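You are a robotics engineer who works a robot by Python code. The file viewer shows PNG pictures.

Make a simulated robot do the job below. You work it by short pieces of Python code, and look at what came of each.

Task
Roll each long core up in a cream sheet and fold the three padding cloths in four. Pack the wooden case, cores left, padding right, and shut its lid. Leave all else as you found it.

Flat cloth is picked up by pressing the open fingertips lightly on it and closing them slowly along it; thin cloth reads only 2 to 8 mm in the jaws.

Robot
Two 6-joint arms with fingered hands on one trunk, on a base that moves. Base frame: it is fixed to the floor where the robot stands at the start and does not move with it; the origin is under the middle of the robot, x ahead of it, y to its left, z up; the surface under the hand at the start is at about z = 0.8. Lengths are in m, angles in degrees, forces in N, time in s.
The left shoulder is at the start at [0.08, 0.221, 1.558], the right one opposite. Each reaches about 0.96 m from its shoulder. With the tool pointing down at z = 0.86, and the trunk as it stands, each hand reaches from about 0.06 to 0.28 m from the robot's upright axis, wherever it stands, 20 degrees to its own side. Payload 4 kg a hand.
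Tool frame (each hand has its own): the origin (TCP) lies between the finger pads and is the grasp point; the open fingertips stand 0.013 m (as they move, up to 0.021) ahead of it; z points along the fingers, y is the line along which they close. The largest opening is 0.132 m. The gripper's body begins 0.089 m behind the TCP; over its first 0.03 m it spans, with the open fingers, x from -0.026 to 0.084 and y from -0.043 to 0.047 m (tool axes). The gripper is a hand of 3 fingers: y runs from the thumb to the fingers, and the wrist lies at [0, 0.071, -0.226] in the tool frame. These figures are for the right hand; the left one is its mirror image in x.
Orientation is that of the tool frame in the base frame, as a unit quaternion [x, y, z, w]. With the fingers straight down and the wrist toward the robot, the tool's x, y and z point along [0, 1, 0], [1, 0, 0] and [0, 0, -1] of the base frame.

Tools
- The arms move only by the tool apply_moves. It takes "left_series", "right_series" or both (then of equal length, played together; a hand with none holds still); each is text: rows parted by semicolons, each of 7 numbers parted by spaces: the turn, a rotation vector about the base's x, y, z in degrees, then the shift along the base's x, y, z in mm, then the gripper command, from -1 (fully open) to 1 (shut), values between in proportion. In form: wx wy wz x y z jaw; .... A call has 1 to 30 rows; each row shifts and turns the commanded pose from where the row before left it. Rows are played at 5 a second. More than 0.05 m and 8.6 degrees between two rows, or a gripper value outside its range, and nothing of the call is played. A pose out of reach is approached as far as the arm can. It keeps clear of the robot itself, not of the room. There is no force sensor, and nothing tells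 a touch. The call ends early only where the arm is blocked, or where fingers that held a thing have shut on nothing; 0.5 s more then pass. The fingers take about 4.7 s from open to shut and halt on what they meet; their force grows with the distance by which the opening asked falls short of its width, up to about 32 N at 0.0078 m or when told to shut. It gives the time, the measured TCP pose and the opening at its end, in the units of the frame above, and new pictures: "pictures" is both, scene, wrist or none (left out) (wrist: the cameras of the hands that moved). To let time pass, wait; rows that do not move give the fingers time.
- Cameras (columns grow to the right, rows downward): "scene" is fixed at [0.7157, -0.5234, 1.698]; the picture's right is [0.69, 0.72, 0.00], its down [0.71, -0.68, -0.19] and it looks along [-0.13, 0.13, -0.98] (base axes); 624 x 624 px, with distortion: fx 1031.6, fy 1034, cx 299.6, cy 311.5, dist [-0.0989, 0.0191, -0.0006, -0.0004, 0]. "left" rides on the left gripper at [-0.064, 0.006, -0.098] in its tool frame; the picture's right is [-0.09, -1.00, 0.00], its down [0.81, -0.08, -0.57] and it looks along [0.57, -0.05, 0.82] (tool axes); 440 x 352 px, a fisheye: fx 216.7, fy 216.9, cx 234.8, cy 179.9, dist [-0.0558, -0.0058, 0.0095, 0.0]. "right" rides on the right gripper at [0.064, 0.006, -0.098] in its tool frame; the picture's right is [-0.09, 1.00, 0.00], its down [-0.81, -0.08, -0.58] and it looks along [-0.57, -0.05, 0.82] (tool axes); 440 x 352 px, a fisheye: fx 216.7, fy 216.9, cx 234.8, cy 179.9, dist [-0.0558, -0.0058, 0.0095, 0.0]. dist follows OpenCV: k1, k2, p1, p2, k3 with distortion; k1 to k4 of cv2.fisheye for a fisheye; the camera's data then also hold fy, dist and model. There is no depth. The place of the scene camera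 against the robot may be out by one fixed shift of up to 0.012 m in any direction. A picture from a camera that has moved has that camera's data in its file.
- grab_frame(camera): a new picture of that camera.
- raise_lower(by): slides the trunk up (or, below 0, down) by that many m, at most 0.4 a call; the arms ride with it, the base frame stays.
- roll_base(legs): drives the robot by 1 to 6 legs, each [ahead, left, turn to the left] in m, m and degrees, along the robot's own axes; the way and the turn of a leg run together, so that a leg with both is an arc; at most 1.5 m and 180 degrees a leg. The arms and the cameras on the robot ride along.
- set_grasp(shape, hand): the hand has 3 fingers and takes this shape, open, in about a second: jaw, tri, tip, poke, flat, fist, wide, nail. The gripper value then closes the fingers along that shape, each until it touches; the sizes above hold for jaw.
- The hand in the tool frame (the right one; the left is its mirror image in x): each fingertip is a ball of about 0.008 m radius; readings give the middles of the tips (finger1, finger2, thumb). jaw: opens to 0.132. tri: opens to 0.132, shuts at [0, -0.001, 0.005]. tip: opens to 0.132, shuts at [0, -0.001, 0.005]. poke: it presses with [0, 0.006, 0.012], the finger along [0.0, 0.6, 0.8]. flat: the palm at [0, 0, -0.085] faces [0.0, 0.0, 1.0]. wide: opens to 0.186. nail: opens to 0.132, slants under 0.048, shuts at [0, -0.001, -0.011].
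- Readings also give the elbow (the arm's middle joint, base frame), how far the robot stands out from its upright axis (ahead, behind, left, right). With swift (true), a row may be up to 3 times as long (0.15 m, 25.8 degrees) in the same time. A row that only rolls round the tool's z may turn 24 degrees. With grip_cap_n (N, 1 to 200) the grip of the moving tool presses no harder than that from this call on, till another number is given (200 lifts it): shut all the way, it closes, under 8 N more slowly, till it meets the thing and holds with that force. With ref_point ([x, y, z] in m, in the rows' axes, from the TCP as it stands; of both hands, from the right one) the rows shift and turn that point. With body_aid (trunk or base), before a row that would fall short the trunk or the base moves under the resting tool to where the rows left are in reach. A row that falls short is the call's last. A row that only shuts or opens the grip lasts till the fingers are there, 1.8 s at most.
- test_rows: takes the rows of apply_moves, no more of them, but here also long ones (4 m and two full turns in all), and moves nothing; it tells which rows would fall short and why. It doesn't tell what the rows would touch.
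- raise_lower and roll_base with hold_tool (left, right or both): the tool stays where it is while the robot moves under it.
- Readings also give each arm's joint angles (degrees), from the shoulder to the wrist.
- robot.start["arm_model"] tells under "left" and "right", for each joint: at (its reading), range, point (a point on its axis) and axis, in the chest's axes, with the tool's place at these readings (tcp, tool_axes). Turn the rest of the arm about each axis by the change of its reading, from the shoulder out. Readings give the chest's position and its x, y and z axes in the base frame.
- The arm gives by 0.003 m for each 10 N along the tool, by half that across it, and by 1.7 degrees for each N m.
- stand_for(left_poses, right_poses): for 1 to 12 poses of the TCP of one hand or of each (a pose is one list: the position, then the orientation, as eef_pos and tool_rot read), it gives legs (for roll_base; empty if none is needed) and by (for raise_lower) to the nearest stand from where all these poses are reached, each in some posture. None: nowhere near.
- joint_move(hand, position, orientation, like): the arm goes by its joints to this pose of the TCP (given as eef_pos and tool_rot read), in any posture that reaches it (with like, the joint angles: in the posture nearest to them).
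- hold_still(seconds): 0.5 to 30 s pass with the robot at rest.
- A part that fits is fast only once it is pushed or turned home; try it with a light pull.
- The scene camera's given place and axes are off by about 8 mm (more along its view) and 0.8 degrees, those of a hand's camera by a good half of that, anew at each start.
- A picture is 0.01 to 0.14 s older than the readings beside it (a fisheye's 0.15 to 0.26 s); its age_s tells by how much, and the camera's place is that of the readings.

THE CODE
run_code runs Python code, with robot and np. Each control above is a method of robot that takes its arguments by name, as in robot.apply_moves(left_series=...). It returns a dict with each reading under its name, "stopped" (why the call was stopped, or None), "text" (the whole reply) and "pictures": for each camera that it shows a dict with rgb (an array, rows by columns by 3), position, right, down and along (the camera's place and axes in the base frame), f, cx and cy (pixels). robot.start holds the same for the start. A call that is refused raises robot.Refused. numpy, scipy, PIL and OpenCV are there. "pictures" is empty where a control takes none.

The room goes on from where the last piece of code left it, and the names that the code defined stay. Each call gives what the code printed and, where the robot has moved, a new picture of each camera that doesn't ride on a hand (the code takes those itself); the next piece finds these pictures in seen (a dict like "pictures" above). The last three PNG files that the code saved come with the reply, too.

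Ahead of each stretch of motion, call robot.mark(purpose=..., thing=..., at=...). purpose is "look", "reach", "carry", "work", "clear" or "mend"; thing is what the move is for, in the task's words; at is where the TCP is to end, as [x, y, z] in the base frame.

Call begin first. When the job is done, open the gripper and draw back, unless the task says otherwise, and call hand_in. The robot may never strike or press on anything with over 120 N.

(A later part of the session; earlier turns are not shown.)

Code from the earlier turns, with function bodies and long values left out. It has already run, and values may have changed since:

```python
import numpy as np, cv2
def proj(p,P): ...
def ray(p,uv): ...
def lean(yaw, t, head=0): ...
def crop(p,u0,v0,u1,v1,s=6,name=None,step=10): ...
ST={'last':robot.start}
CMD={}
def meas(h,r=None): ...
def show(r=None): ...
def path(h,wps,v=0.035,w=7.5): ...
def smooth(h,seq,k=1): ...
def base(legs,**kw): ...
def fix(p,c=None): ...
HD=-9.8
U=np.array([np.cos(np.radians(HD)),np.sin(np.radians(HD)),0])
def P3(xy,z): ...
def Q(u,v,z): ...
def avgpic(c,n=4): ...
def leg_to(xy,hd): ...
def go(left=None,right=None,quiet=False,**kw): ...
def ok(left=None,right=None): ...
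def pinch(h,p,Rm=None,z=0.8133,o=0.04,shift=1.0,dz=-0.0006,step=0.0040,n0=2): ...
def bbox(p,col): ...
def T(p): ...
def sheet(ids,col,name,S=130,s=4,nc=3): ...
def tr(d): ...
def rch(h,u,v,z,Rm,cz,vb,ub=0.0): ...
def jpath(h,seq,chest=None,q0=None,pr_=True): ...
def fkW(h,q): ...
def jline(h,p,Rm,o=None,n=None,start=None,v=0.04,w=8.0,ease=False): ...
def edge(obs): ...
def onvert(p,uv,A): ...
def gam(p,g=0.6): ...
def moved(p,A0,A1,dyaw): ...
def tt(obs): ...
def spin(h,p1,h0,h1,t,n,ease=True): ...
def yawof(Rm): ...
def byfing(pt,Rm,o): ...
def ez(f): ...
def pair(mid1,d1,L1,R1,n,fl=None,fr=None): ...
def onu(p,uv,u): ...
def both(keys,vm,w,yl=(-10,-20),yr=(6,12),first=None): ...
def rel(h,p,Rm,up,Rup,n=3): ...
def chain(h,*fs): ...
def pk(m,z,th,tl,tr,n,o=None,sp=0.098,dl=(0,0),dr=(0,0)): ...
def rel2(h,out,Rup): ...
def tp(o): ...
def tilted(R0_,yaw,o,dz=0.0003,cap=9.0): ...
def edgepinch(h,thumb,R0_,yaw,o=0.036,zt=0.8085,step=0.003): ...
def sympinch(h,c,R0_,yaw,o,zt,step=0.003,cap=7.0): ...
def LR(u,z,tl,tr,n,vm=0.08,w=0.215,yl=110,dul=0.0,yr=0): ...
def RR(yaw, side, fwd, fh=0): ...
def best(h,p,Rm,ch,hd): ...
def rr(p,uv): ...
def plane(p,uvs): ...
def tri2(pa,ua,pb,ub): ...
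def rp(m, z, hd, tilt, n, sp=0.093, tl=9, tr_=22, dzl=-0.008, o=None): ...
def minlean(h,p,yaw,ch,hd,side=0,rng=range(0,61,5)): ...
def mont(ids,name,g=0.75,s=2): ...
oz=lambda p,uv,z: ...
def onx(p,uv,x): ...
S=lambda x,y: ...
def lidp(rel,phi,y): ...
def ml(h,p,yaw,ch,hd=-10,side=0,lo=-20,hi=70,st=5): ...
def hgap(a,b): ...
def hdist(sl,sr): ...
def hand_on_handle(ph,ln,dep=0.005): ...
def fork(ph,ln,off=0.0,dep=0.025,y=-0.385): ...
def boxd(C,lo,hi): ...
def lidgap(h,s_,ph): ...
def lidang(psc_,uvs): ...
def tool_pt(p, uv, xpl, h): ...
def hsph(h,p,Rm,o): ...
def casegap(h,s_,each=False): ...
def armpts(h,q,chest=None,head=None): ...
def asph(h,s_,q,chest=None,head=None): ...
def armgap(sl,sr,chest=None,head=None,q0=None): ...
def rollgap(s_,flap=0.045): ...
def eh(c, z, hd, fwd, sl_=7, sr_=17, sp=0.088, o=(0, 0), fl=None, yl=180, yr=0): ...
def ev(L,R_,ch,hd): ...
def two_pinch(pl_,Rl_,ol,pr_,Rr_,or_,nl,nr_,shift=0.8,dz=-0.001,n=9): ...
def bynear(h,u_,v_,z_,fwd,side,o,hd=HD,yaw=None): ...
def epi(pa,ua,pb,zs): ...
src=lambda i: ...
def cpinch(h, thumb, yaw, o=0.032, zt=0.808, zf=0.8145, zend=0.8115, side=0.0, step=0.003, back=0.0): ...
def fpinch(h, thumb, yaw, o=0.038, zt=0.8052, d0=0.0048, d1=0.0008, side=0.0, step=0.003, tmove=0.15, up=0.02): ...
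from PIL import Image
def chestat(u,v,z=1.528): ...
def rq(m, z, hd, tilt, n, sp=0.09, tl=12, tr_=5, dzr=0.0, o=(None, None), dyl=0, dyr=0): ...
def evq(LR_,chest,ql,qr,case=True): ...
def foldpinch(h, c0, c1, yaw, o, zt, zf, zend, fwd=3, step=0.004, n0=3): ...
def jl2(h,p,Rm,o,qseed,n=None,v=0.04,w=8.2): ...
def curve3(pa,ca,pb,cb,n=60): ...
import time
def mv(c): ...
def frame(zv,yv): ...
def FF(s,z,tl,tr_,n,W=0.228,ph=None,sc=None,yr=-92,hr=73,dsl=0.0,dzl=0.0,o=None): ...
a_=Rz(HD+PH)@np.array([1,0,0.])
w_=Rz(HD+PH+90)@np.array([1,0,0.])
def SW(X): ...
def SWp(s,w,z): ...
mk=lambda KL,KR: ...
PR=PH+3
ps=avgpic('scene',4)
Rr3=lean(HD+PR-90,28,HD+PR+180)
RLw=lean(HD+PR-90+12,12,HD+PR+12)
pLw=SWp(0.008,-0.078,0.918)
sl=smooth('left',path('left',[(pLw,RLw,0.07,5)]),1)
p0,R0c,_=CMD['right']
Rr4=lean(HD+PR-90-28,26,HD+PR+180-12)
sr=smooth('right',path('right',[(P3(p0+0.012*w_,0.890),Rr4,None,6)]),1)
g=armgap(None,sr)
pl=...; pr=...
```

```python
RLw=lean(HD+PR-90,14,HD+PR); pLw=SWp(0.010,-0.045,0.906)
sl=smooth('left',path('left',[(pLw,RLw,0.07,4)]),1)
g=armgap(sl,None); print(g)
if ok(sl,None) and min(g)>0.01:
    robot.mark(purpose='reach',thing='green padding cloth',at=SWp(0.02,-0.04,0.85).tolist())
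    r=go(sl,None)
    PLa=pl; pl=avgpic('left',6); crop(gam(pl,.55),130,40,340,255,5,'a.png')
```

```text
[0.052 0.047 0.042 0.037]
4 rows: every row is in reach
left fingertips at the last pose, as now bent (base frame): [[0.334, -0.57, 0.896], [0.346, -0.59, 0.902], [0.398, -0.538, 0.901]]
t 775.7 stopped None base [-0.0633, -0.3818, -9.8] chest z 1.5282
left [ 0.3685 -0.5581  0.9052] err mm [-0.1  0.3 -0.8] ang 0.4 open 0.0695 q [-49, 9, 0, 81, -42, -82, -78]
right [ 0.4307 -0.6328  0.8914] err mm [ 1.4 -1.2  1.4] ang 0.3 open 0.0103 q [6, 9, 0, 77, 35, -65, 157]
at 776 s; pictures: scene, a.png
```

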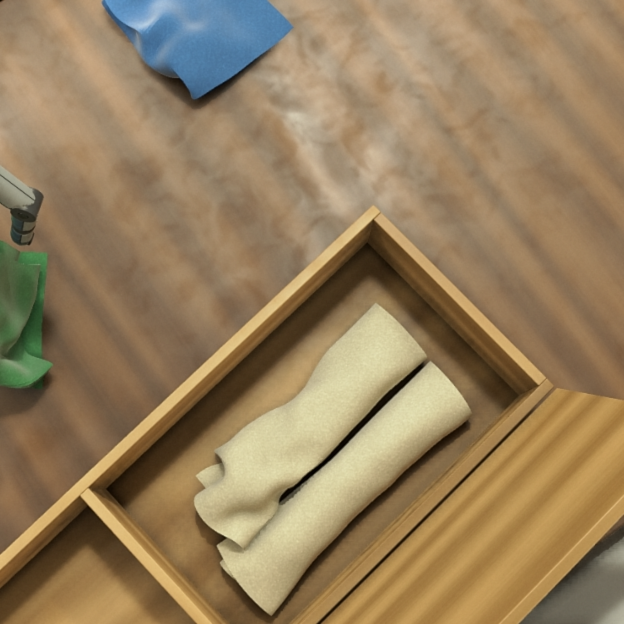

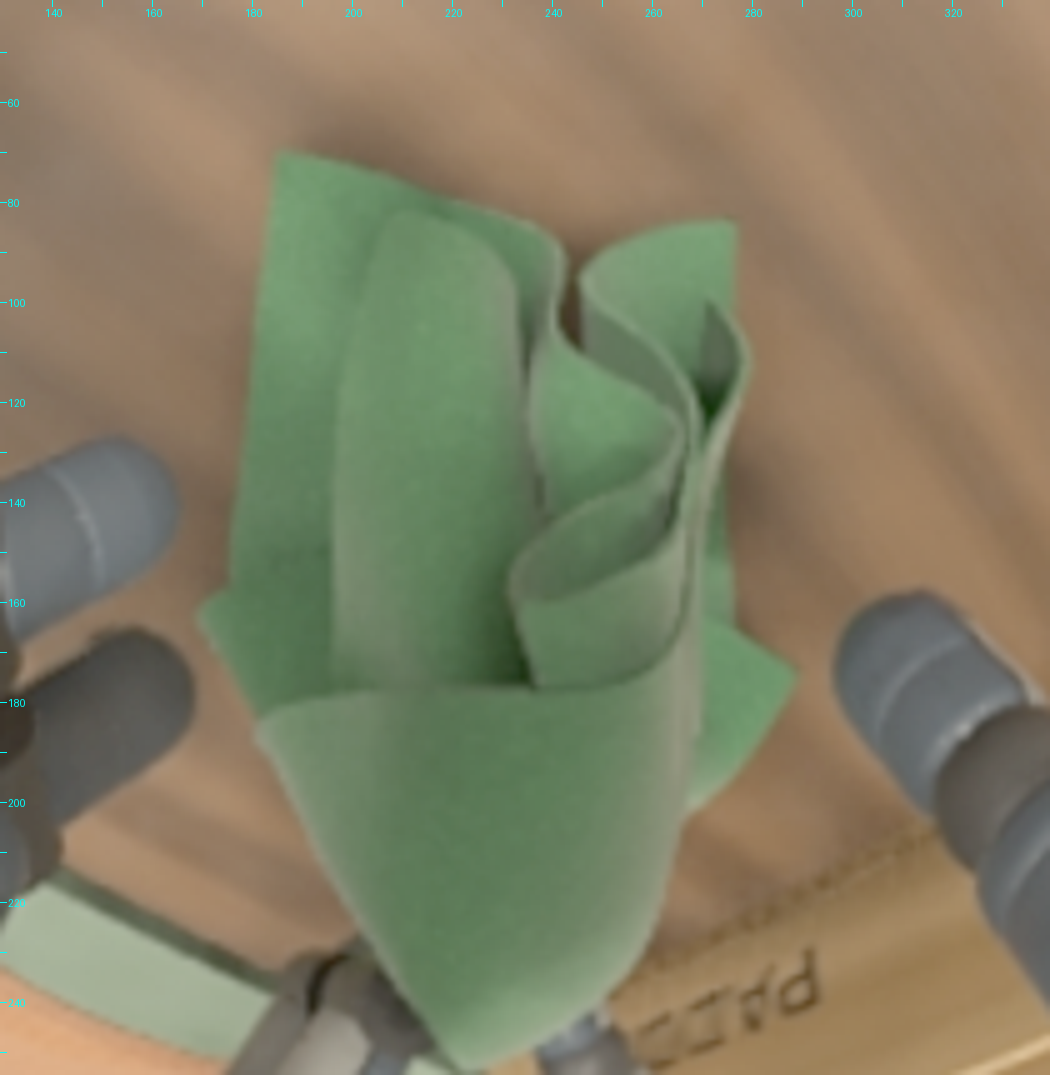

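```python
for nm,ua,ub in [('inner apex',(214,149),(231.5,158)),('hood tip',(176,172),(181,186)),('hood right',(243,159),(263,170)),('inner bend',(246,121),(265,126)),('outer L corner',(256,97),(270.5,99)),('inner L corner',(261,82),(277,84)),('inner R corner',(176,71),(185,70)),('outer R corner',(196,82),(208,82)),('hood/inner cross',(218,165),(236.5,177))]:
    X,e=tri2(PLa,ua,pl,ub); print(nm,SW(X),round(e,4),np.linalg.norm(X-meas('right')[0]).round(3))
print(SW(meas('right')[0]))
```

```text
inner apex [ 0.042 -0.043  0.858] 0.0001 0.073
hood tip [ 0.064 -0.078  0.871] 0.006 0.065
hood right [ 0.046 -0.018  0.862] 0.0006 0.068
inner bend [ 0.03  -0.017  0.826] 0.0004 0.101
outer L corner [ 0.039 -0.001  0.752] 0.0004 0.158
inner L corner [ 0.013 -0.001  0.762] 0.0007 0.162
inner R corner [ 0.006 -0.098  0.773] 0.0005 0.168
outer R corner [ 0.011 -0.072  0.79 ] 0.0 0.144
hood/inner cross [ 0.046 -0.038  0.873] 0.0004 0.063
[ 0.106 -0.032  0.891]
at 776 s; pictures: none, as the robot has not moved
```

```python
offs=[np.array(ub)-proj(fix(pl),oz(PLa,ua,0.805)) for ua,ub in [((261,82),(277,84)),((176,71),(185,70))]]; print(offs); of=np.mean(offs,0)
for nm,ua,ub in [('inner apex',(214,149),(231.5,158)),('hood right',(243,159),(263,170)),('inner bend',(246,121),(265,126)),('hood/inner cross',(218,165),(236.5,177))]:
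    X,e=tri2(PLa,ua,pl,np.array(ub)-of); print(nm,SW(X),round(e,4),np.linalg.norm(X-meas('right')[0]).round(3),proj(fix(pr),X).round(),proj(fix(ps),X).round())
for z in (0.85,0.87,0.89): print(z,SW(oz(pl,(231.5,158),z)),SW(oz(pl,(181,186),z)),SW(oz(pl,(263,170),z)))
```

```text
[array([-3.35866038,  5.72893542]), array([2.56281857, 6.18067137])]
inner apex [ 0.043 -0.043  0.853] 0.0046 0.074 [273. 161.] [-18. 275.]
hood right [ 0.051 -0.016  0.854] 0.004 0.068 [241. 170.] [  9. 291.]
inner bend [ 0.023 -0.019  0.833] 0.0056 0.103 [252. 163.] [ 23. 265.]
hood/inner cross [ 0.053 -0.038  0.863] 0.0039 0.06 [266. 169.] [-19. 285.]
0.85 [ 0.05  -0.044  0.85 ] [ 0.095 -0.089  0.85 ] [ 0.06  -0.014  0.85 ]
0.87 [ 0.031 -0.045  0.87 ] [ 0.07  -0.084  0.87 ] [ 0.04 -0.02  0.87]
0.89 [ 0.013 -0.047  0.89 ] [ 0.045 -0.079  0.89 ] [ 0.02  -0.026  0.89 ]
at 776 s; pictures: none, as the robot has not moved
```

```python
RLg=lean(HD+PR-90,16,HD+PR); c0=SWp(0.044,-0.046,0.850); c1=SWp(0.044,-0.033,0.853)
sl=path('left',[(SWp(0.026,-0.046,0.878),RLg,0.078,2),(c0,None,0.076,3),(c1,None,0.0,16),(None,None,None,2)])
g=armgap(sl,None); print(g)
if ok(sl,None) and min(g)>0.006:
    r=go(sl,None); print(ST['last']['left_fingertips'])
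    pl=avgpic('left',4); pr=avgpic('right',4)
    Image.fromarray(np.hstack([gam(pl,0.6)['rgb'],gam(pr,0.6)['rgb']])).resize((1760,704),Image.LANCZOS).save('b.png')
```

```text
[0.034 0.032 0.03  0.03  0.029 0.029 0.03  0.03  0.031 0.031 0.031 0.032
 0.032 0.033 0.033 0.033 0.034 0.033 0.031 0.03  0.028 0.028 0.028]
23 rows: every row is in reach
left fingertips at the last pose, as now bent (base frame): [[0.357, -0.597, 0.843], [0.37, -0.616, 0.85], [0.433, -0.557, 0.848]]
t 782.3 stopped None base [-0.0633, -0.3818, -9.8] chest z 1.5282
left [ 0.3969 -0.5815  0.8528] err mm [ 0.  -0.7 -0.2] ang 0.2 open 0.0142 q [-48, 15, 0, 63, -44, -71, -69]
right [ 0.4307 -0.6328  0.8914] err mm [ 1.4 -1.2  1.4] ang 0.3 open 0.0103 q [6, 9, 0, 77, 35, -65, 157]
[[-0.0115, 0.0097, 0.0034], [0.0117, 0.0091, 0.003], [0.0005, -0.0079, 0.0003]]
at 783 s; pictures: scene, b.png
```

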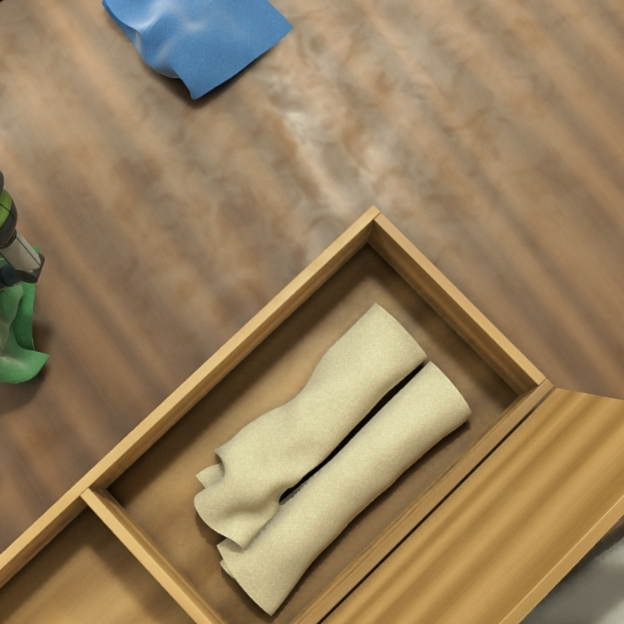

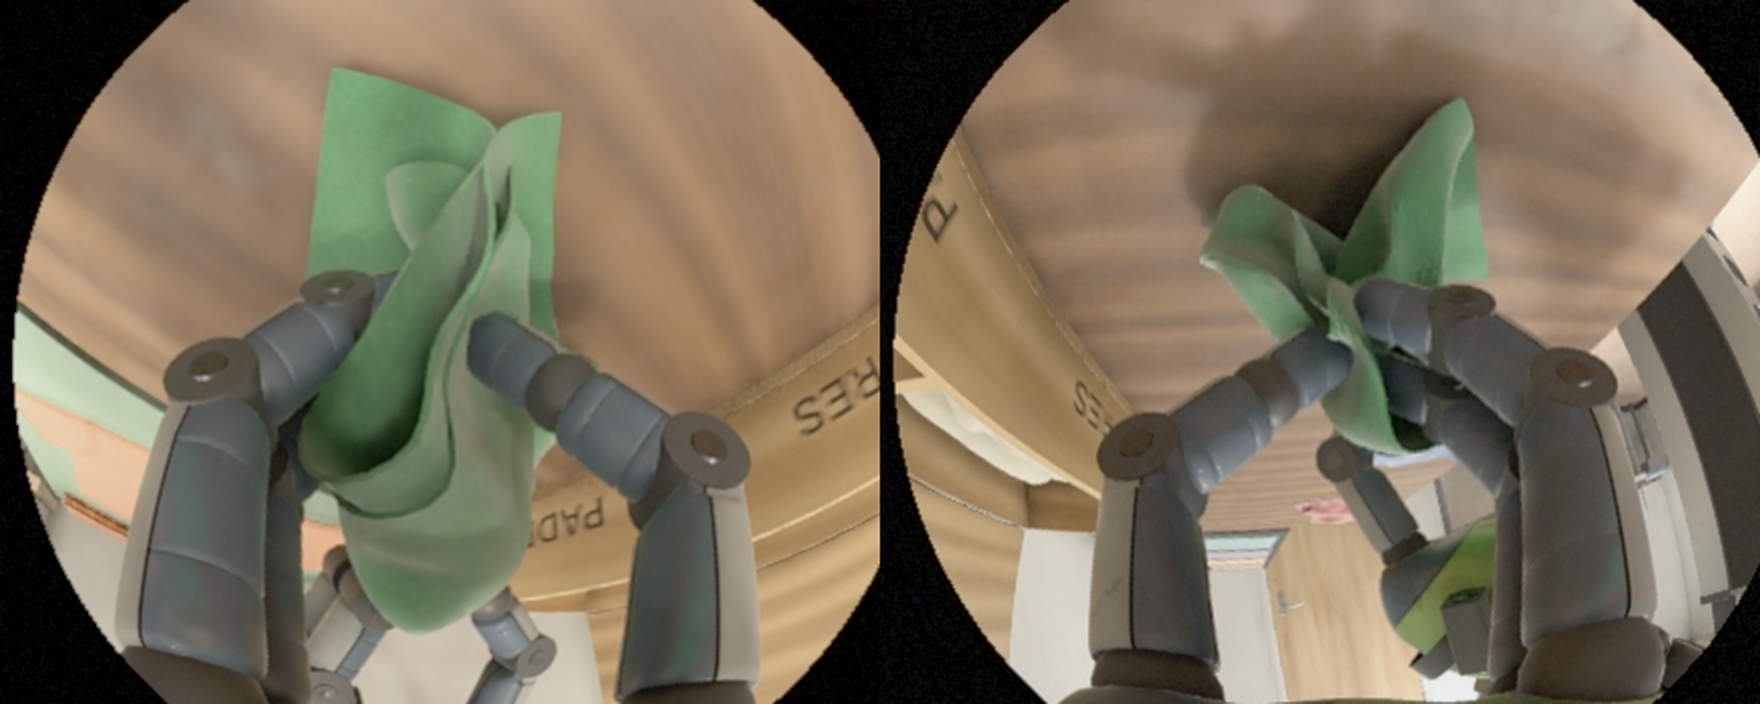

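```python
m0=(CMD['left'][0]+CMD['right'][0])/2
W=[rq(m0,0.885,HD+PR,0,3,sp=0.068,tl=15,tr_=22,dzr=0.030,dyr=-22),rq(m0+0.01*U,0.935,HD+PR-10,4,4,sp=0.075,tl=13,tr_=15,dzr=0.022,dyr=-10)]
sl=smooth('left',path('left',[w[0] for w in W]),1); sr=smooth('right',path('right',[w[1] for w in W]),1)
g=armgap(sl,sr); print(g); _=jpath('left',sl[-1:]); _=jpath('right',sr[-1:])
if ok(sl,sr) and min(g)>0.008:
    robot.mark(purpose='carry',thing='green padding cloth',at=[0.66,-0.78,0.85])
    r=go(sl,sr); time.sleep(0.5)
    pl=avgpic('left',4); pr=avgpic('right',4)
    Image.fromarray(np.hstack([gam(pl,0.6)['rgb'],gam(pr,0.6)['rgb']])).resize((1760,704),Image.LANCZOS).save('b.png')
```

```text
[0.029 0.027 0.023 0.023 0.024 0.026 0.029]
[ 0.499 -0.496  0.935] [-47, 13, 0, 80, -43, -76, -90] 0.000
[ 0.542 -0.558  0.957] [5, 6, 0, 93, 33, -69, 151] 0.000
7 rows: every row is in reach
left fingertips at the last pose, as now bent (base frame): [[0.394, -0.568, 0.928], [0.404, -0.589, 0.933], [0.414, -0.571, 0.935]]
right fingertips at the last pose, as now bent (base frame): [[0.435, -0.656, 0.952], [0.429, -0.634, 0.958], [0.448, -0.641, 0.957]]
t 784.5 stopped None base [-0.0633, -0.3818, -9.8] chest z 1.5282
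left [ 0.4074 -0.5747  0.9341] err mm [ 0.5 -0.7 -0.9] ang 0.3 open 0.0142 q [-47, 12, 0, 81, -43, -77, -90]
right [ 0.4404 -0.6434  0.958 ] err mm [ 1.5 -1.6  1. ] ang 0.3 open 0.0103 q [5, 5, 0, 94, 33, -70, 152]
at 785 s; pictures: scene, b.png
```

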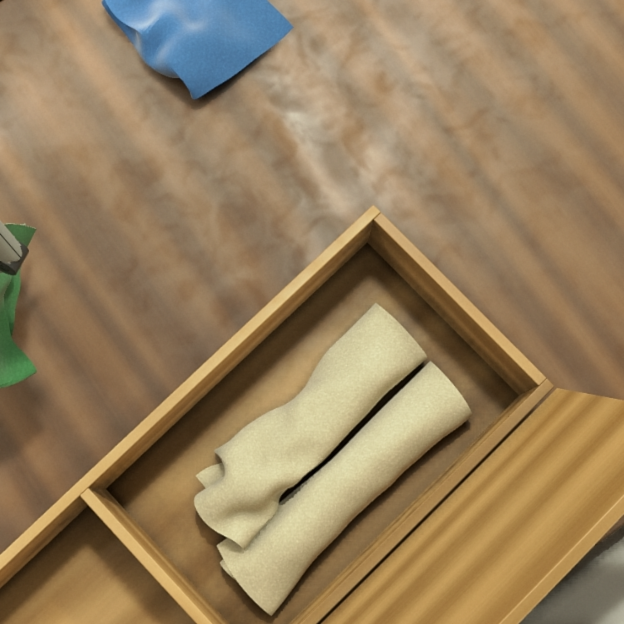

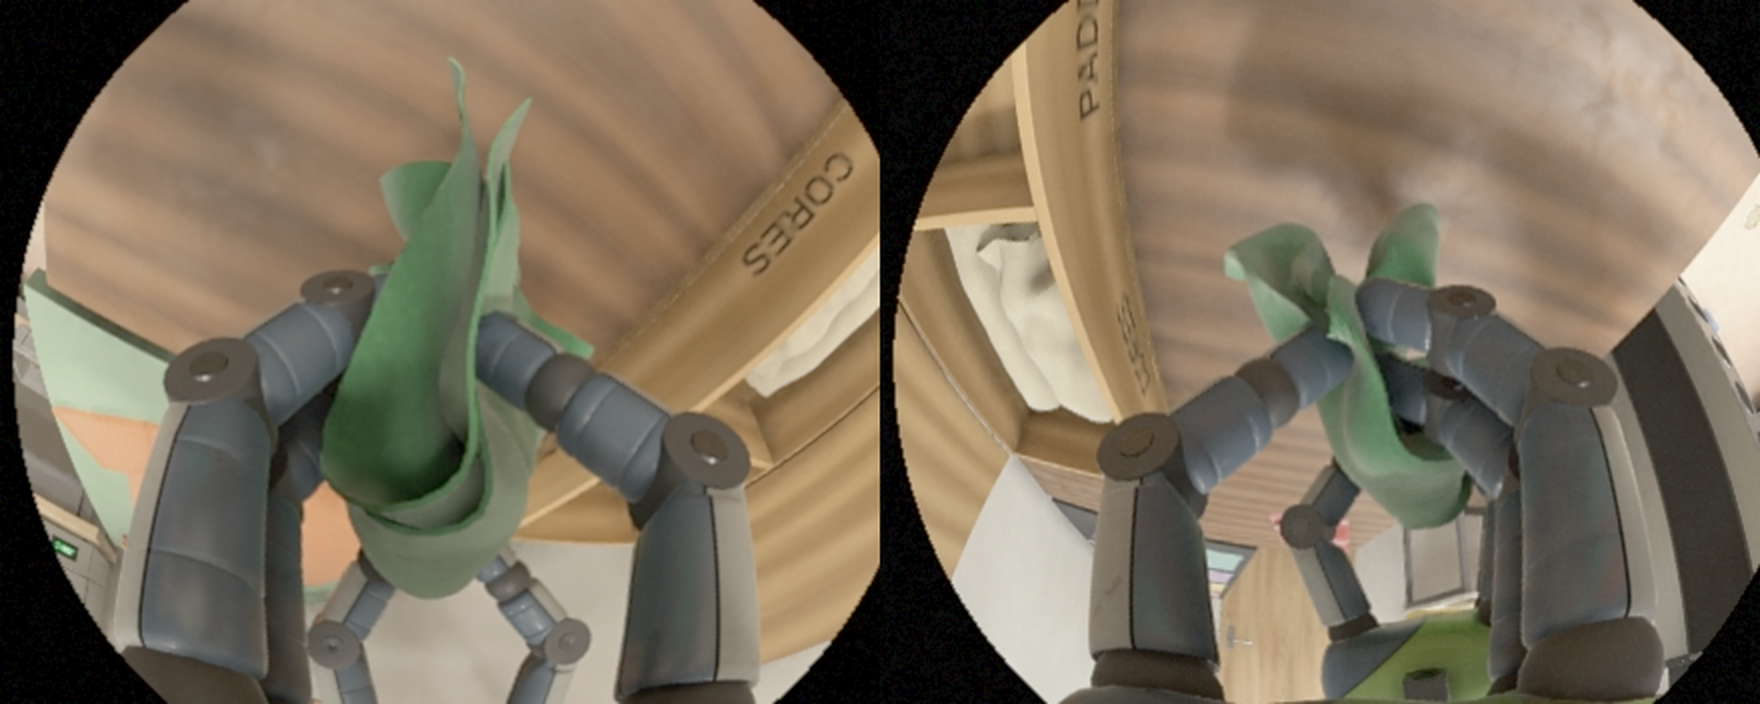

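```python
def BQ(x,z,f,n,y=-0.735,dzr=0.02,dx=0.0,o=(None,None),sp=0.075,tl=11,tr_=12,dyr=-8,hd=-90): return rq((x,y),z,hd,f,n,sp=sp,tl=tl,tr_=tr_,dzr=dzr,dyr=dyr,o=o)
ql=[-50,20,0,60,-70,-55,-85]; qr=[15,0,0,90,55,-38,130]
for k in [(0.68,1.01,35),(0.68,1.01,25),(0.735,0.93,25),(0.735,0.905,22),(0.715,0.875,20),(0.69,0.845,18),(0.675,0.828,16),(0.67,0.828,10)]:
    print(k); evq(BQ(*k,1),chestat(0.23,-0.385),ql,qr)
D_=Q(0.23,-0.385,0)-P3(ST['last']['robot x, y, heading'][:2],0); print(D_)
Wc=BQ(0.68-D_[0],1.01,28,11,y=-0.735-D_[1])
sl=smooth('left',path('left',[Wc[0]]),1); sr=smooth('right',path('right',[Wc[1]]),1)
g=armgap(sl,sr); print(g); _=jpath('left',sl[::3]); _=jpath('right',sr[::3]); print(ok(sl,sr))
```

```text
(0.68, 1.01, 35)
[-54, 18, 0, 73, -72, -56, -92] 0.000 [19, -7, 0, 106, 53, -41, 140] 0.000 gap [0.03] case 0.117 0.122
(0.68, 1.01, 25)
[-51, 20, 0, 75, -57, -58, -102] 0.000 [17, -3, 0, 107, 38, -50, 155] 0.000 gap [0.032] case 0.116 0.121
(0.735, 0.93, 25)
[-46, 28, 0, 48, -69, -45, -84] 0.000 [13, 5, 0, 85, 44, -37, 145] 0.000 gap [0.036] case 0.043 0.048
(0.735, 0.905, 22)
[-45, 32, 0, 39, -70, -42, -80] 0.000 [13, 6, 0, 80, 43, -36, 145] 0.000 gap [0.037] case 0.031 0.041
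(0.715, 0.875, 20)
[-46, 33, 0, 32, -73, -41, -73] 0.000 [14, 5, 0, 78, 45, -35, 142] 0.000 gap [0.036] case 0.030 0.038
(0.69, 0.845, 18)
[-48, 38, 0, 17, -81, -40, -60] 0.000 [15, 4, 0, 75, 47, -34, 138] 0.000 gap [0.036] case 0.017 0.030
(0.675, 0.828, 16)
[-49, 42, 0, 7, -85, -39, -52] 0.005 [15, 3, 0, 74, 47, -35, 137] 0.000 gap [0.036] case 0.000 0.020
(0.67, 0.828, 10)
[-47, 41, 0, 12, -72, -36, -65] 0.002 [14, 5, 0, 74, 37, -39, 147] 0.000 gap [0.036] case 0.001 0.021
[ 0.22441316 -0.03673023  0.        ]
[0.029 0.029 0.029 0.03  0.03  0.03  0.03  0.03  0.03  0.031 0.032]
[ 0.504 -0.503  0.942] [-47, 13, 0, 79, -45, -75, -91] 0.000
[ 0.522 -0.524  0.962] [-49, 15, 0, 78, -50, -71, -93] 0.000
[ 0.539 -0.545  0.983] [-51, 17, 0, 77, -55, -65, -96] 0.000
[ 0.556 -0.567  1.003] [-52, 18, 0, 76, -60, -60, -99] 0.000
[ 0.545 -0.566  0.964] [6, 5, 0, 95, 34, -68, 152] 0.000
[ 0.554 -0.59   0.984] [10, 1, 0, 100, 36, -62, 152] 0.000
[ 0.562 -0.615  1.003] [13, -1, 0, 104, 38, -56, 152] 0.000
[ 0.571 -0.639  1.023] [16, -4, 0, 107, 40, -50, 152] 0.000
11 rows: every row is in reach
left fingertips at the last pose, as now bent (base frame): [[0.449, -0.65, 1.0], [0.448, -0.674, 1.004], [0.462, -0.661, 1.013]]
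right fingertips at the last pose, as now bent (base frame): [[0.45, -0.747, 1.021], [0.451, -0.724, 1.028], [0.464, -0.738, 1.033]]
True
at 785 s; pictures: scene
```

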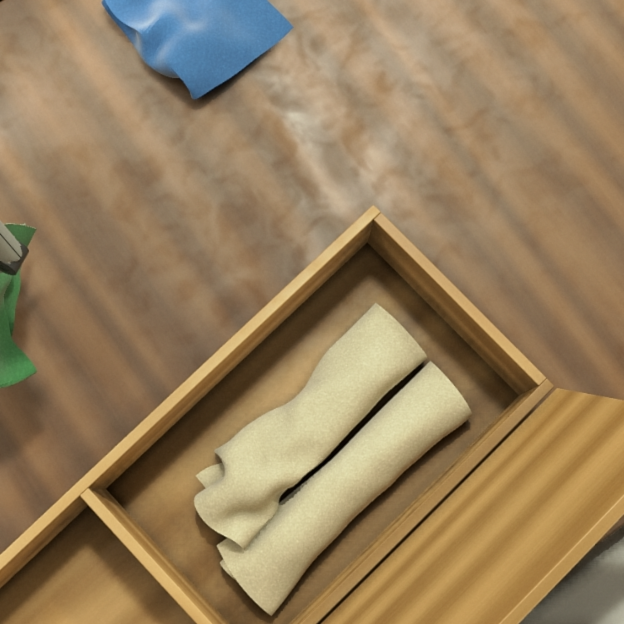

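```python
for k,tl,y in [((0.675,0.830,15),16,-0.735),((0.675,0.830,15),20,-0.735),((0.675,0.830,15),16,-0.728),((0.675,0.833,12),18,-0.732)]:
    L_,R_=BQ(*k,1,tl=tl,y=y); print(k,tl,y,casegap('left',(L_[0],L_[1],0.014),True)); evq((L_,R_),chestat(0.23,-0.385),ql,qr)
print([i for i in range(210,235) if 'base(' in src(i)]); print(ST['last']['stands out'])
```

```text
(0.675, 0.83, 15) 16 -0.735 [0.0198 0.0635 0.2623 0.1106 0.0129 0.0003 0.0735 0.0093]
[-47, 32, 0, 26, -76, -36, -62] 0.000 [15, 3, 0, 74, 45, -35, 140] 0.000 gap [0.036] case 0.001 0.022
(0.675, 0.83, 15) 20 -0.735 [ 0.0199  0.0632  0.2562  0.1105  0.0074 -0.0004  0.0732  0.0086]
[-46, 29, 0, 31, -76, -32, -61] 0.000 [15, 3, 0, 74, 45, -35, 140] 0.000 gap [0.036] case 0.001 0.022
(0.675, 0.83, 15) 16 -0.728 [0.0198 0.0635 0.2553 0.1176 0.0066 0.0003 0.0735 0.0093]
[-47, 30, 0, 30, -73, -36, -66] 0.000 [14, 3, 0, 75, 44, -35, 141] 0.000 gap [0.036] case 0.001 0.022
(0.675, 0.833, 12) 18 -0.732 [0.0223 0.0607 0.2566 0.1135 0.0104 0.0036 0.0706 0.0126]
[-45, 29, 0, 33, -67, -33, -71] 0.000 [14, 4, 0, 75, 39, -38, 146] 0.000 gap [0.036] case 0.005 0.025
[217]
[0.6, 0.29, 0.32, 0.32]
at 785 s; pictures: none, as the robot has not moved
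```

```python
Wc=BQ(0.69-D_[0],1.005,28,11,y=-0.735-D_[1],tl=15)
sl=smooth('left',path('left',[Wc[0]]),1); sr=smooth('right',path('right',[Wc[1]]),1)
if ok(sl,sr):
    robot.mark(purpose='carry',thing='green padding cloth',at=[0.675,-0.772,0.85])
    r=go(sl,sr)
    if not r['bad']:
        lg=leg_to(Q(0.23,-0.385,0),HD); print(lg)
        r=base([lg]); print(r['stopped']); show(); time.sleep(1)
        pl=avgpic('left',3); pr=avgpic('right',3)
        Image.fromarray(np.hstack([gam(pl,0.6)['rgb'],gam(pr,0.6)['rgb']])).resize((1760,704),Image.LANCZOS).save('b.png'); print(CMD['left'][2],CMD['right'][2])
```

```text
11 rows: every row is in reach
left fingertips at the last pose, as now bent (base frame): [[0.459, -0.65, 0.995], [0.457, -0.674, 1.001], [0.472, -0.661, 1.008]]
right fingertips at the last pose, as now bent (base frame): [[0.46, -0.747, 1.017], [0.461, -0.724, 1.023], [0.474, -0.738, 1.029]]
t 788.5 stopped None base [-0.0633, -0.3818, -9.8] chest z 1.5282
left [ 0.4655 -0.6615  1.0047] err mm [-0.1 -0.7 -0.3] ang 0.2 open 0.0137 q [-50, 17, 0, 77, -61, -53, -98]
right [ 0.4666 -0.737   1.0265] err mm [ 1.  -1.2  1.5] ang 0.2 open 0.0103 q [16, -4, 0, 107, 41, -46, 152]
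[0.22739033319241367, 0.0020029969382063598, 0.0]
t 791.2 stopped None base [0.1659, -0.4228, -9.7] chest z 1.5282
left [ 0.6903 -0.6993  1.0051] err mm [0. 0. 0.] ang 0.0 open 0.0137 q [-50, 17, 0, 77, -61, -53, -98]
right [ 0.6914 -0.7747  1.0269] err mm [0. 0. 0.] ang 0.0 open 0.0103 q [16, -4, 0, 107, 41, -46, 152]
None
t 791.2 stopped None base [0.1659, -0.4228, -9.7] chest z 1.5282
left [ 0.6903 -0.6993  1.0051] err mm [0. 0. 0.] ang 0.0 open 0.0137 q [-50, 17, 0, 77, -61, -53, -98]
right [ 0.6914 -0.7747  1.0269] err mm [0. 0. 0.] ang 0.0 open 0.0103 q [16, -4, 0, 107, 41, -46, 152]
0.0 0.0
at 796 s; pictures: scene, b.png
```

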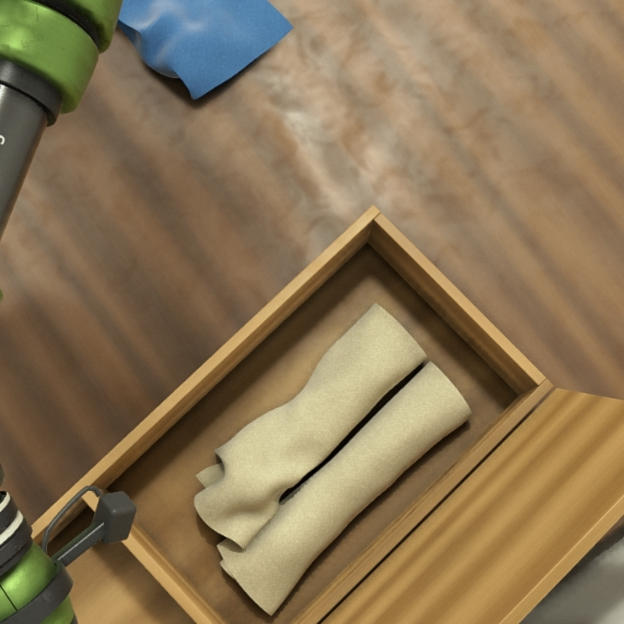

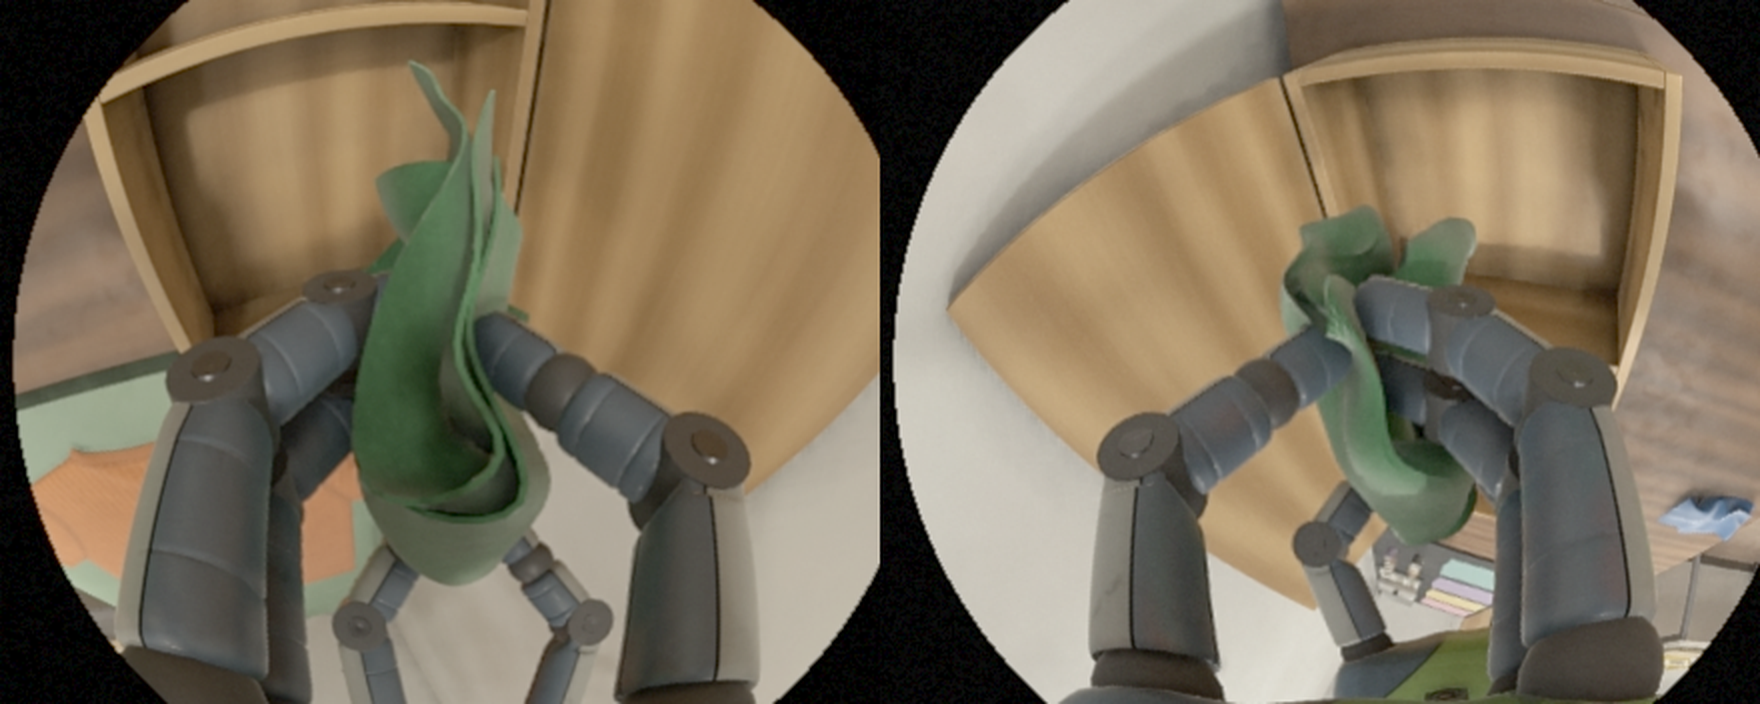

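```python
print([oz(pr,uv,0.881).round(3).tolist() for uv in [(211,42),(392,43)]],[oz(pl,uv,0.881).round(3).tolist() for uv in [(51,51),(262,12)]])
def onsph(p,uv,c,L):
    v=fix(p); d=ray(v,uv)[0]; oc=v['position']-c; b=oc@d; D=b*b-(oc@oc-L*L); return v['position']+(-b+np.sqrt(max(D,0)))*d
cl,cr=meas('left')[0],meas('right')[0]
for uv in [(206,31),(246,45),(190,90),(248,80)]: print(uv,[onsph(pl,uv,cl,L).round(3).tolist() for L in (0.07,0.095)])
for uv in [(243,106),(289,112),(212,114)]: print(uv,[onsph(pr,uv,cr,L).round(3).tolist() for L in (0.11,)])
```

```text
[[0.778, -0.82, 0.881], [0.587, -0.821, 0.881]] [[0.58, -0.629, 0.881], [0.775, -0.625, 0.881]]
(206, 31) [[0.686, -0.636, 0.976], [0.704, -0.645, 0.928]]
(246, 45) [[0.714, -0.647, 0.965], [0.734, -0.657, 0.932]]
(190, 90) [[0.691, -0.686, 0.936], [0.698, -0.7, 0.91]]
(248, 80) [[0.728, -0.678, 0.95], [0.743, -0.69, 0.927]]
(243, 106) [[0.734, -0.757, 0.927]]
(289, 112) [[0.691, -0.749, 0.92]]
(212, 114) [[0.761, -0.757, 0.943]]
at 796 s; pictures: none, as the robot has not moved
```

```python
W=[BQ(0.738,0.955,25,4,y=-0.748,dzr=0.016,tl=15),BQ(0.748,0.908,22,3,y=-0.748,dzr=0.016,tl=16),BQ(0.742,0.888,21,2,y=-0.748,dzr=0.016,tl=16),BQ(0.716,0.866,19,3,y=-0.747,dzr=0.014,tl=16,hd=-93),BQ(0.696,0.850,17,2,y=-0.746,dzr=0.012,tl=16,hd=-96),BQ(0.682,0.840,16,2,y=-0.745,dzr=0.008,tl=16,hd=-98,dyr=-2)]
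sl=smooth('left',path('left',[w[0] for w in W]),1); sr=smooth('right',path('right',[w[1] for w in W]),1)
g=armgap(sl,sr); print(g); cg=[min(casegap('left',(a[0],a[1],0.014)),casegap('right',(b[0],b[1],0.01))) for a,b in zip(sl,sr)]; print(np.round(cg,3)); _=jpath('left',sl[4::3]); _=jpath('right',sr[4::3])
if ok(sl,sr) and min(cg)>0.005:
    r=go(sl[:8],sr[:8])
    pl=avgpic('left',3); pr=avgpic('right',3)
    Image.fromarray(np.hstack([gam(pl,0.6)['rgb'],gam(pr,0.6)['rgb']])).resize((1760,704),Image.LANCZOS).save('b.png')
```

```text
[0.037 0.036 0.036 0.035 0.035 0.035 0.035 0.035 0.035 0.035 0.035 0.034
 0.034 0.034 0.034 0.034]
[0.087 0.072 0.058 0.045 0.036 0.028 0.023 0.017 0.015 0.019 0.024 0.025
 0.024 0.021 0.015 0.01 ]
[ 0.851 -0.574  0.939] [-45, 28, 0, 51, -66, -41, -85] 0.000
[ 0.855 -0.573  0.898] [-43, 33, 0, 35, -74, -36, -72] 0.000
[ 0.836 -0.576  0.873] [-44, 33, 0, 31, -76, -34, -68] 0.000
[ 0.811 -0.579  0.851] [-45, 32, 0, 31, -75, -30, -70] 0.000
[ 0.864 -0.648  0.955] [14, 6, 0, 85, 43, -39, 146] 0.000
[ 0.868 -0.647  0.914] [14, 9, 0, 76, 45, -36, 142] 0.000
[ 0.846 -0.65   0.888] [14, 7, 0, 75, 44, -33, 143] 0.000
[ 0.816 -0.654  0.862] [14, 3, 0, 75, 39, -31, 148] 0.000
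16 rows: every row is in reach
left fingertips at the last pose, as now bent (base frame): [[0.683, -0.697, 0.831], [0.678, -0.719, 0.838], [0.696, -0.709, 0.842]]
right fingertips at the last pose, as now bent (base frame): [[0.668, -0.792, 0.84], [0.672, -0.769, 0.845], [0.685, -0.783, 0.849]]
t 800.2 stopped None base [0.1659, -0.4228, -9.7] chest z 1.5282
left [ 0.7458 -0.7111  0.8976] err mm [ 0.8 -0.6 -0.4] ang 0.1 open 0.0136 q [-44, 31, 0, 39, -72, -37, -75]
right [ 0.7455 -0.7854  0.9136] err mm [ 0.5  0.1 -0.4] ang 0.1 open 0.0103 q [13, 8, 0, 78, 44, -36, 143]
at 800 s; pictures: scene, b.png
```

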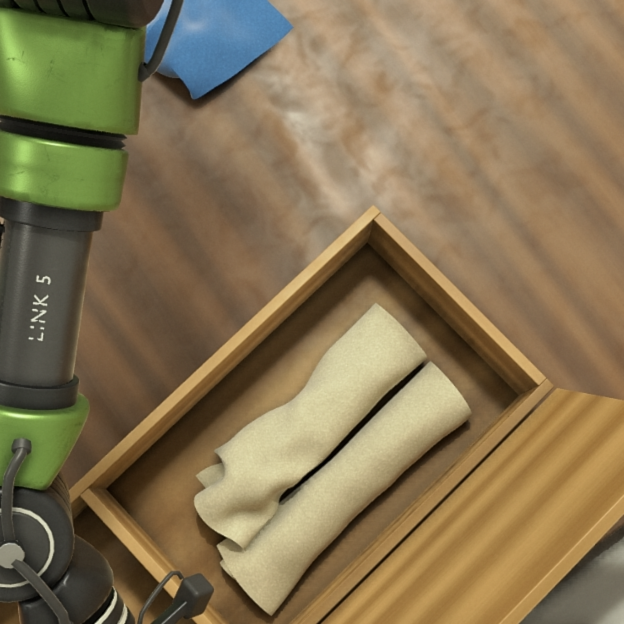

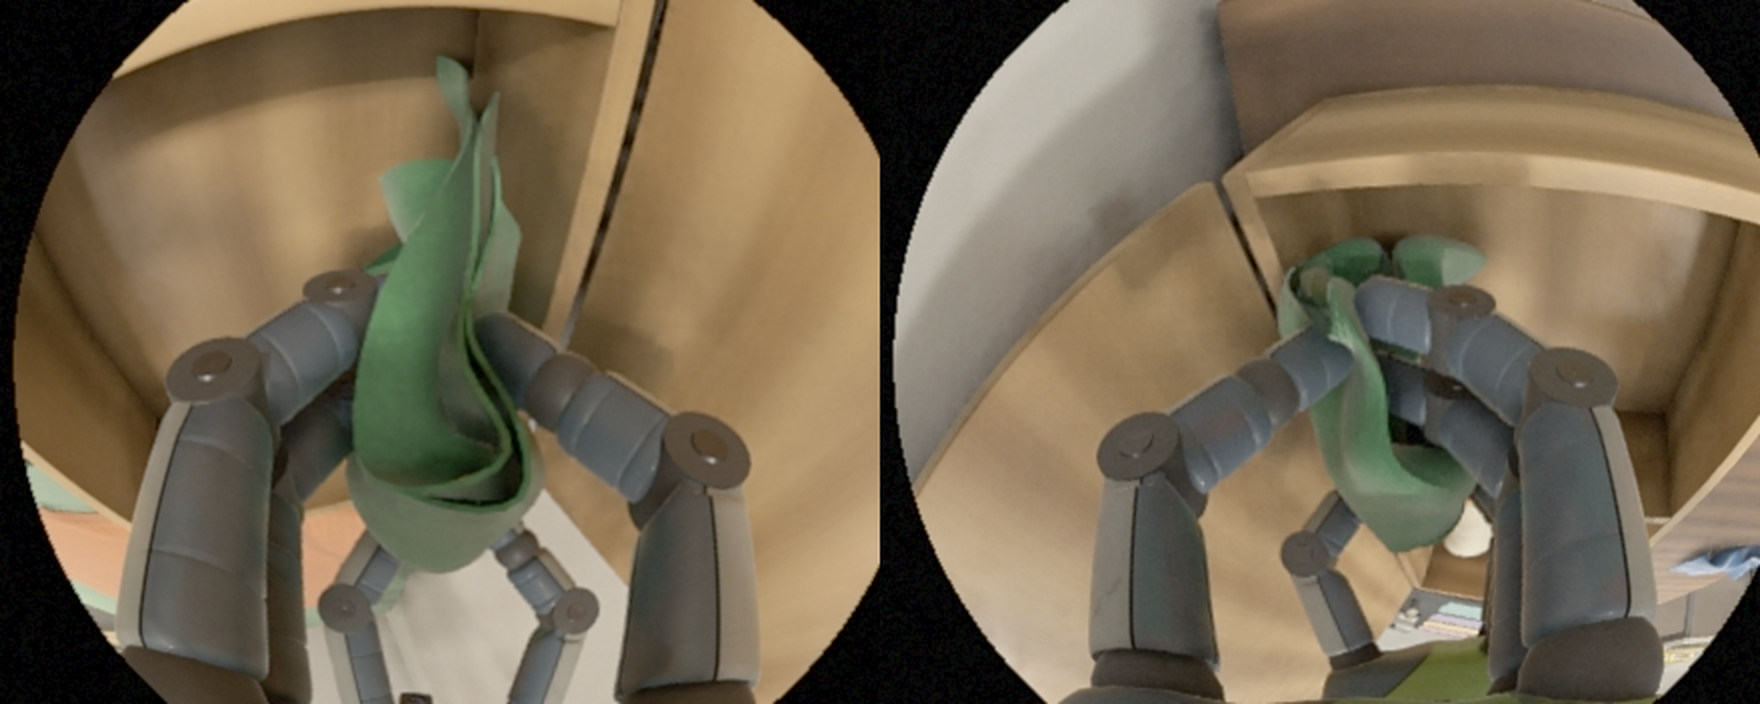

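```python
W=[BQ(0.722,0.884,20,2,y=-0.747,dzr=0.014,tl=16,hd=-92),BQ(0.700,0.864,18,3,y=-0.746,dzr=0.012,tl=16,hd=-95),BQ(0.684,0.841,17,3,y=-0.745,dzr=0.008,tl=16,hd=-98,dyr=-2)]
sl=smooth('left',path('left',[w[0] for w in W]),1); sr=smooth('right',path('right',[w[1] for w in W]),1)
cg=[min(casegap('left',(a[0],a[1],0.014)),casegap('right',(b[0],b[1],0.01))) for a,b in zip(sl,sr)]; print(np.round(cg,3))
if ok(sl,sr) and min(cg)>0.005:
    r=go(sl,sr)
    pl=avgpic('left',3); pr=avgpic('right',3)
    Image.fromarray(np.hstack([gam(pl,0.6)['rgb'],gam(pr,0.6)['rgb']])).resize((1760,704),Image.LANCZOS).save('b.png')
```

```text
[0.022 0.029 0.028 0.027 0.026 0.024 0.018 0.011]
8 rows: every row is in reach
left fingertips at the last pose, as now bent (base frame): [[0.685, -0.697, 0.832], [0.68, -0.719, 0.838], [0.697, -0.709, 0.843]]
right fingertips at the last pose, as now bent (base frame): [[0.671, -0.792, 0.841], [0.674, -0.769, 0.846], [0.687, -0.783, 0.85]]
t 803.2 stopped None base [0.1659, -0.4228, -9.7] chest z 1.5282
left [ 0.6905 -0.7079  0.8405] err mm [ 1.3 -0.  -0.5] ang 0.3 open 0.0134 q [-45, 28, 0, 35, -74, -29, -72]
right [ 0.6791 -0.7824  0.849 ] err mm [ 0.3 -0.3  0. ] ang 0.2 open 0.0102 q [15, 1, 0, 76, 46, -31, 138]
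at 804 s; pictures: scene, b.png
```

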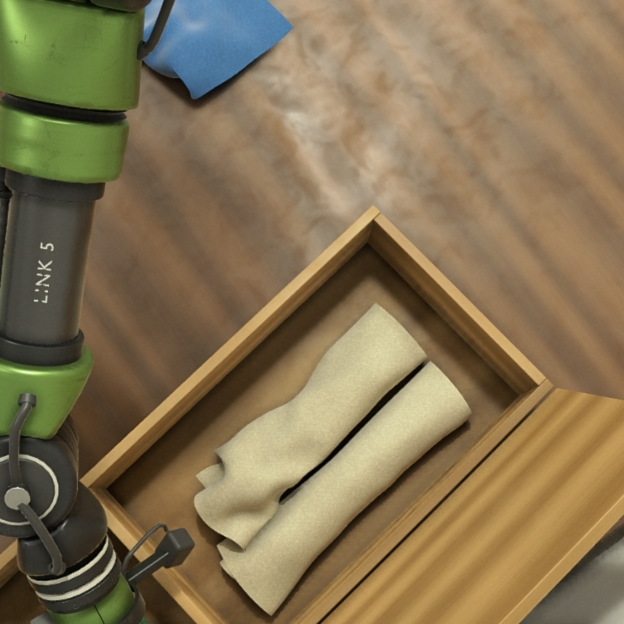

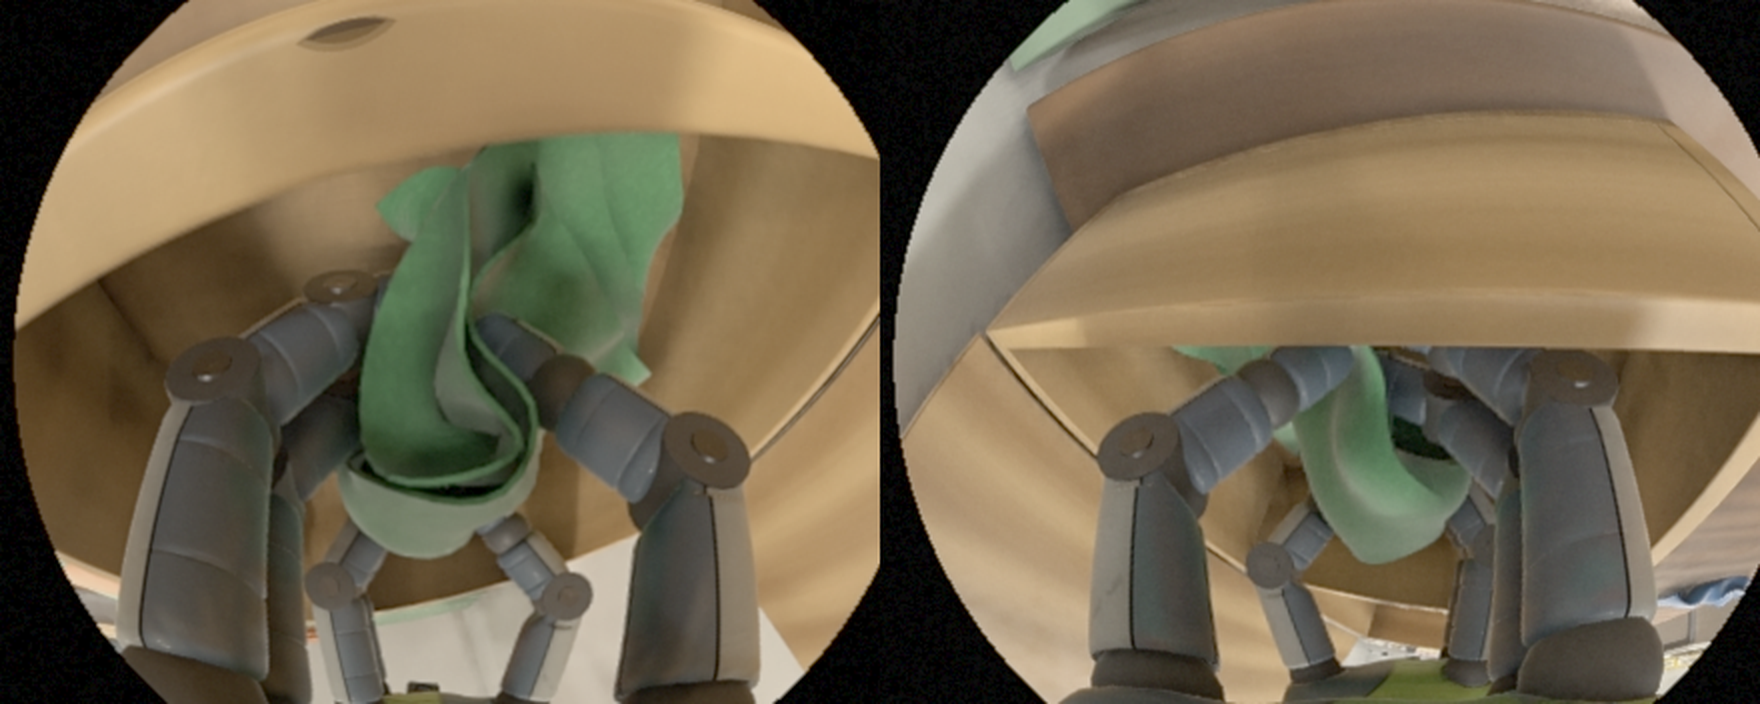

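```python
pl=avgpic('left',6); crop(gam(pl,.5),160,50,350,290,4,'a.png')
cl=meas('left')[0]
for uv in [(188,103),(205,85),(232,84),(205,120)]: print(uv,[oz(pl,uv,z).round(3).tolist() for z in (0.812,0.82,0.83)],np.linalg.norm(oz(pl,uv,0.815)-cl).round(3))
for uv in [(340,68),(340,105),(325,187),(318,130),(283,100)]: print(uv,oz(pl,uv,0.815).round(3))
```

```text
(188, 103) [[0.673, -0.677, 0.812], [0.673, -0.672, 0.82], [0.673, -0.666, 0.83]] 0.045
(205, 85) [[0.684, -0.668, 0.812], [0.683, -0.664, 0.82], [0.682, -0.659, 0.83]] 0.049
(232, 84) [[0.698, -0.671, 0.812], [0.696, -0.666, 0.82], [0.693, -0.661, 0.83]] 0.047
(205, 120) [[0.681, -0.691, 0.812], [0.68, -0.685, 0.82], [0.68, -0.678, 0.83]] 0.034
(340, 68) [ 0.766 -0.663  0.815]
(340, 105) [ 0.774 -0.693  0.815]
(325, 187) [ 0.794 -0.802  0.815]
(318, 130) [ 0.759 -0.714  0.815]
(283, 100) [ 0.727 -0.684  0.815]
at 804 s; pictures: a.png
```

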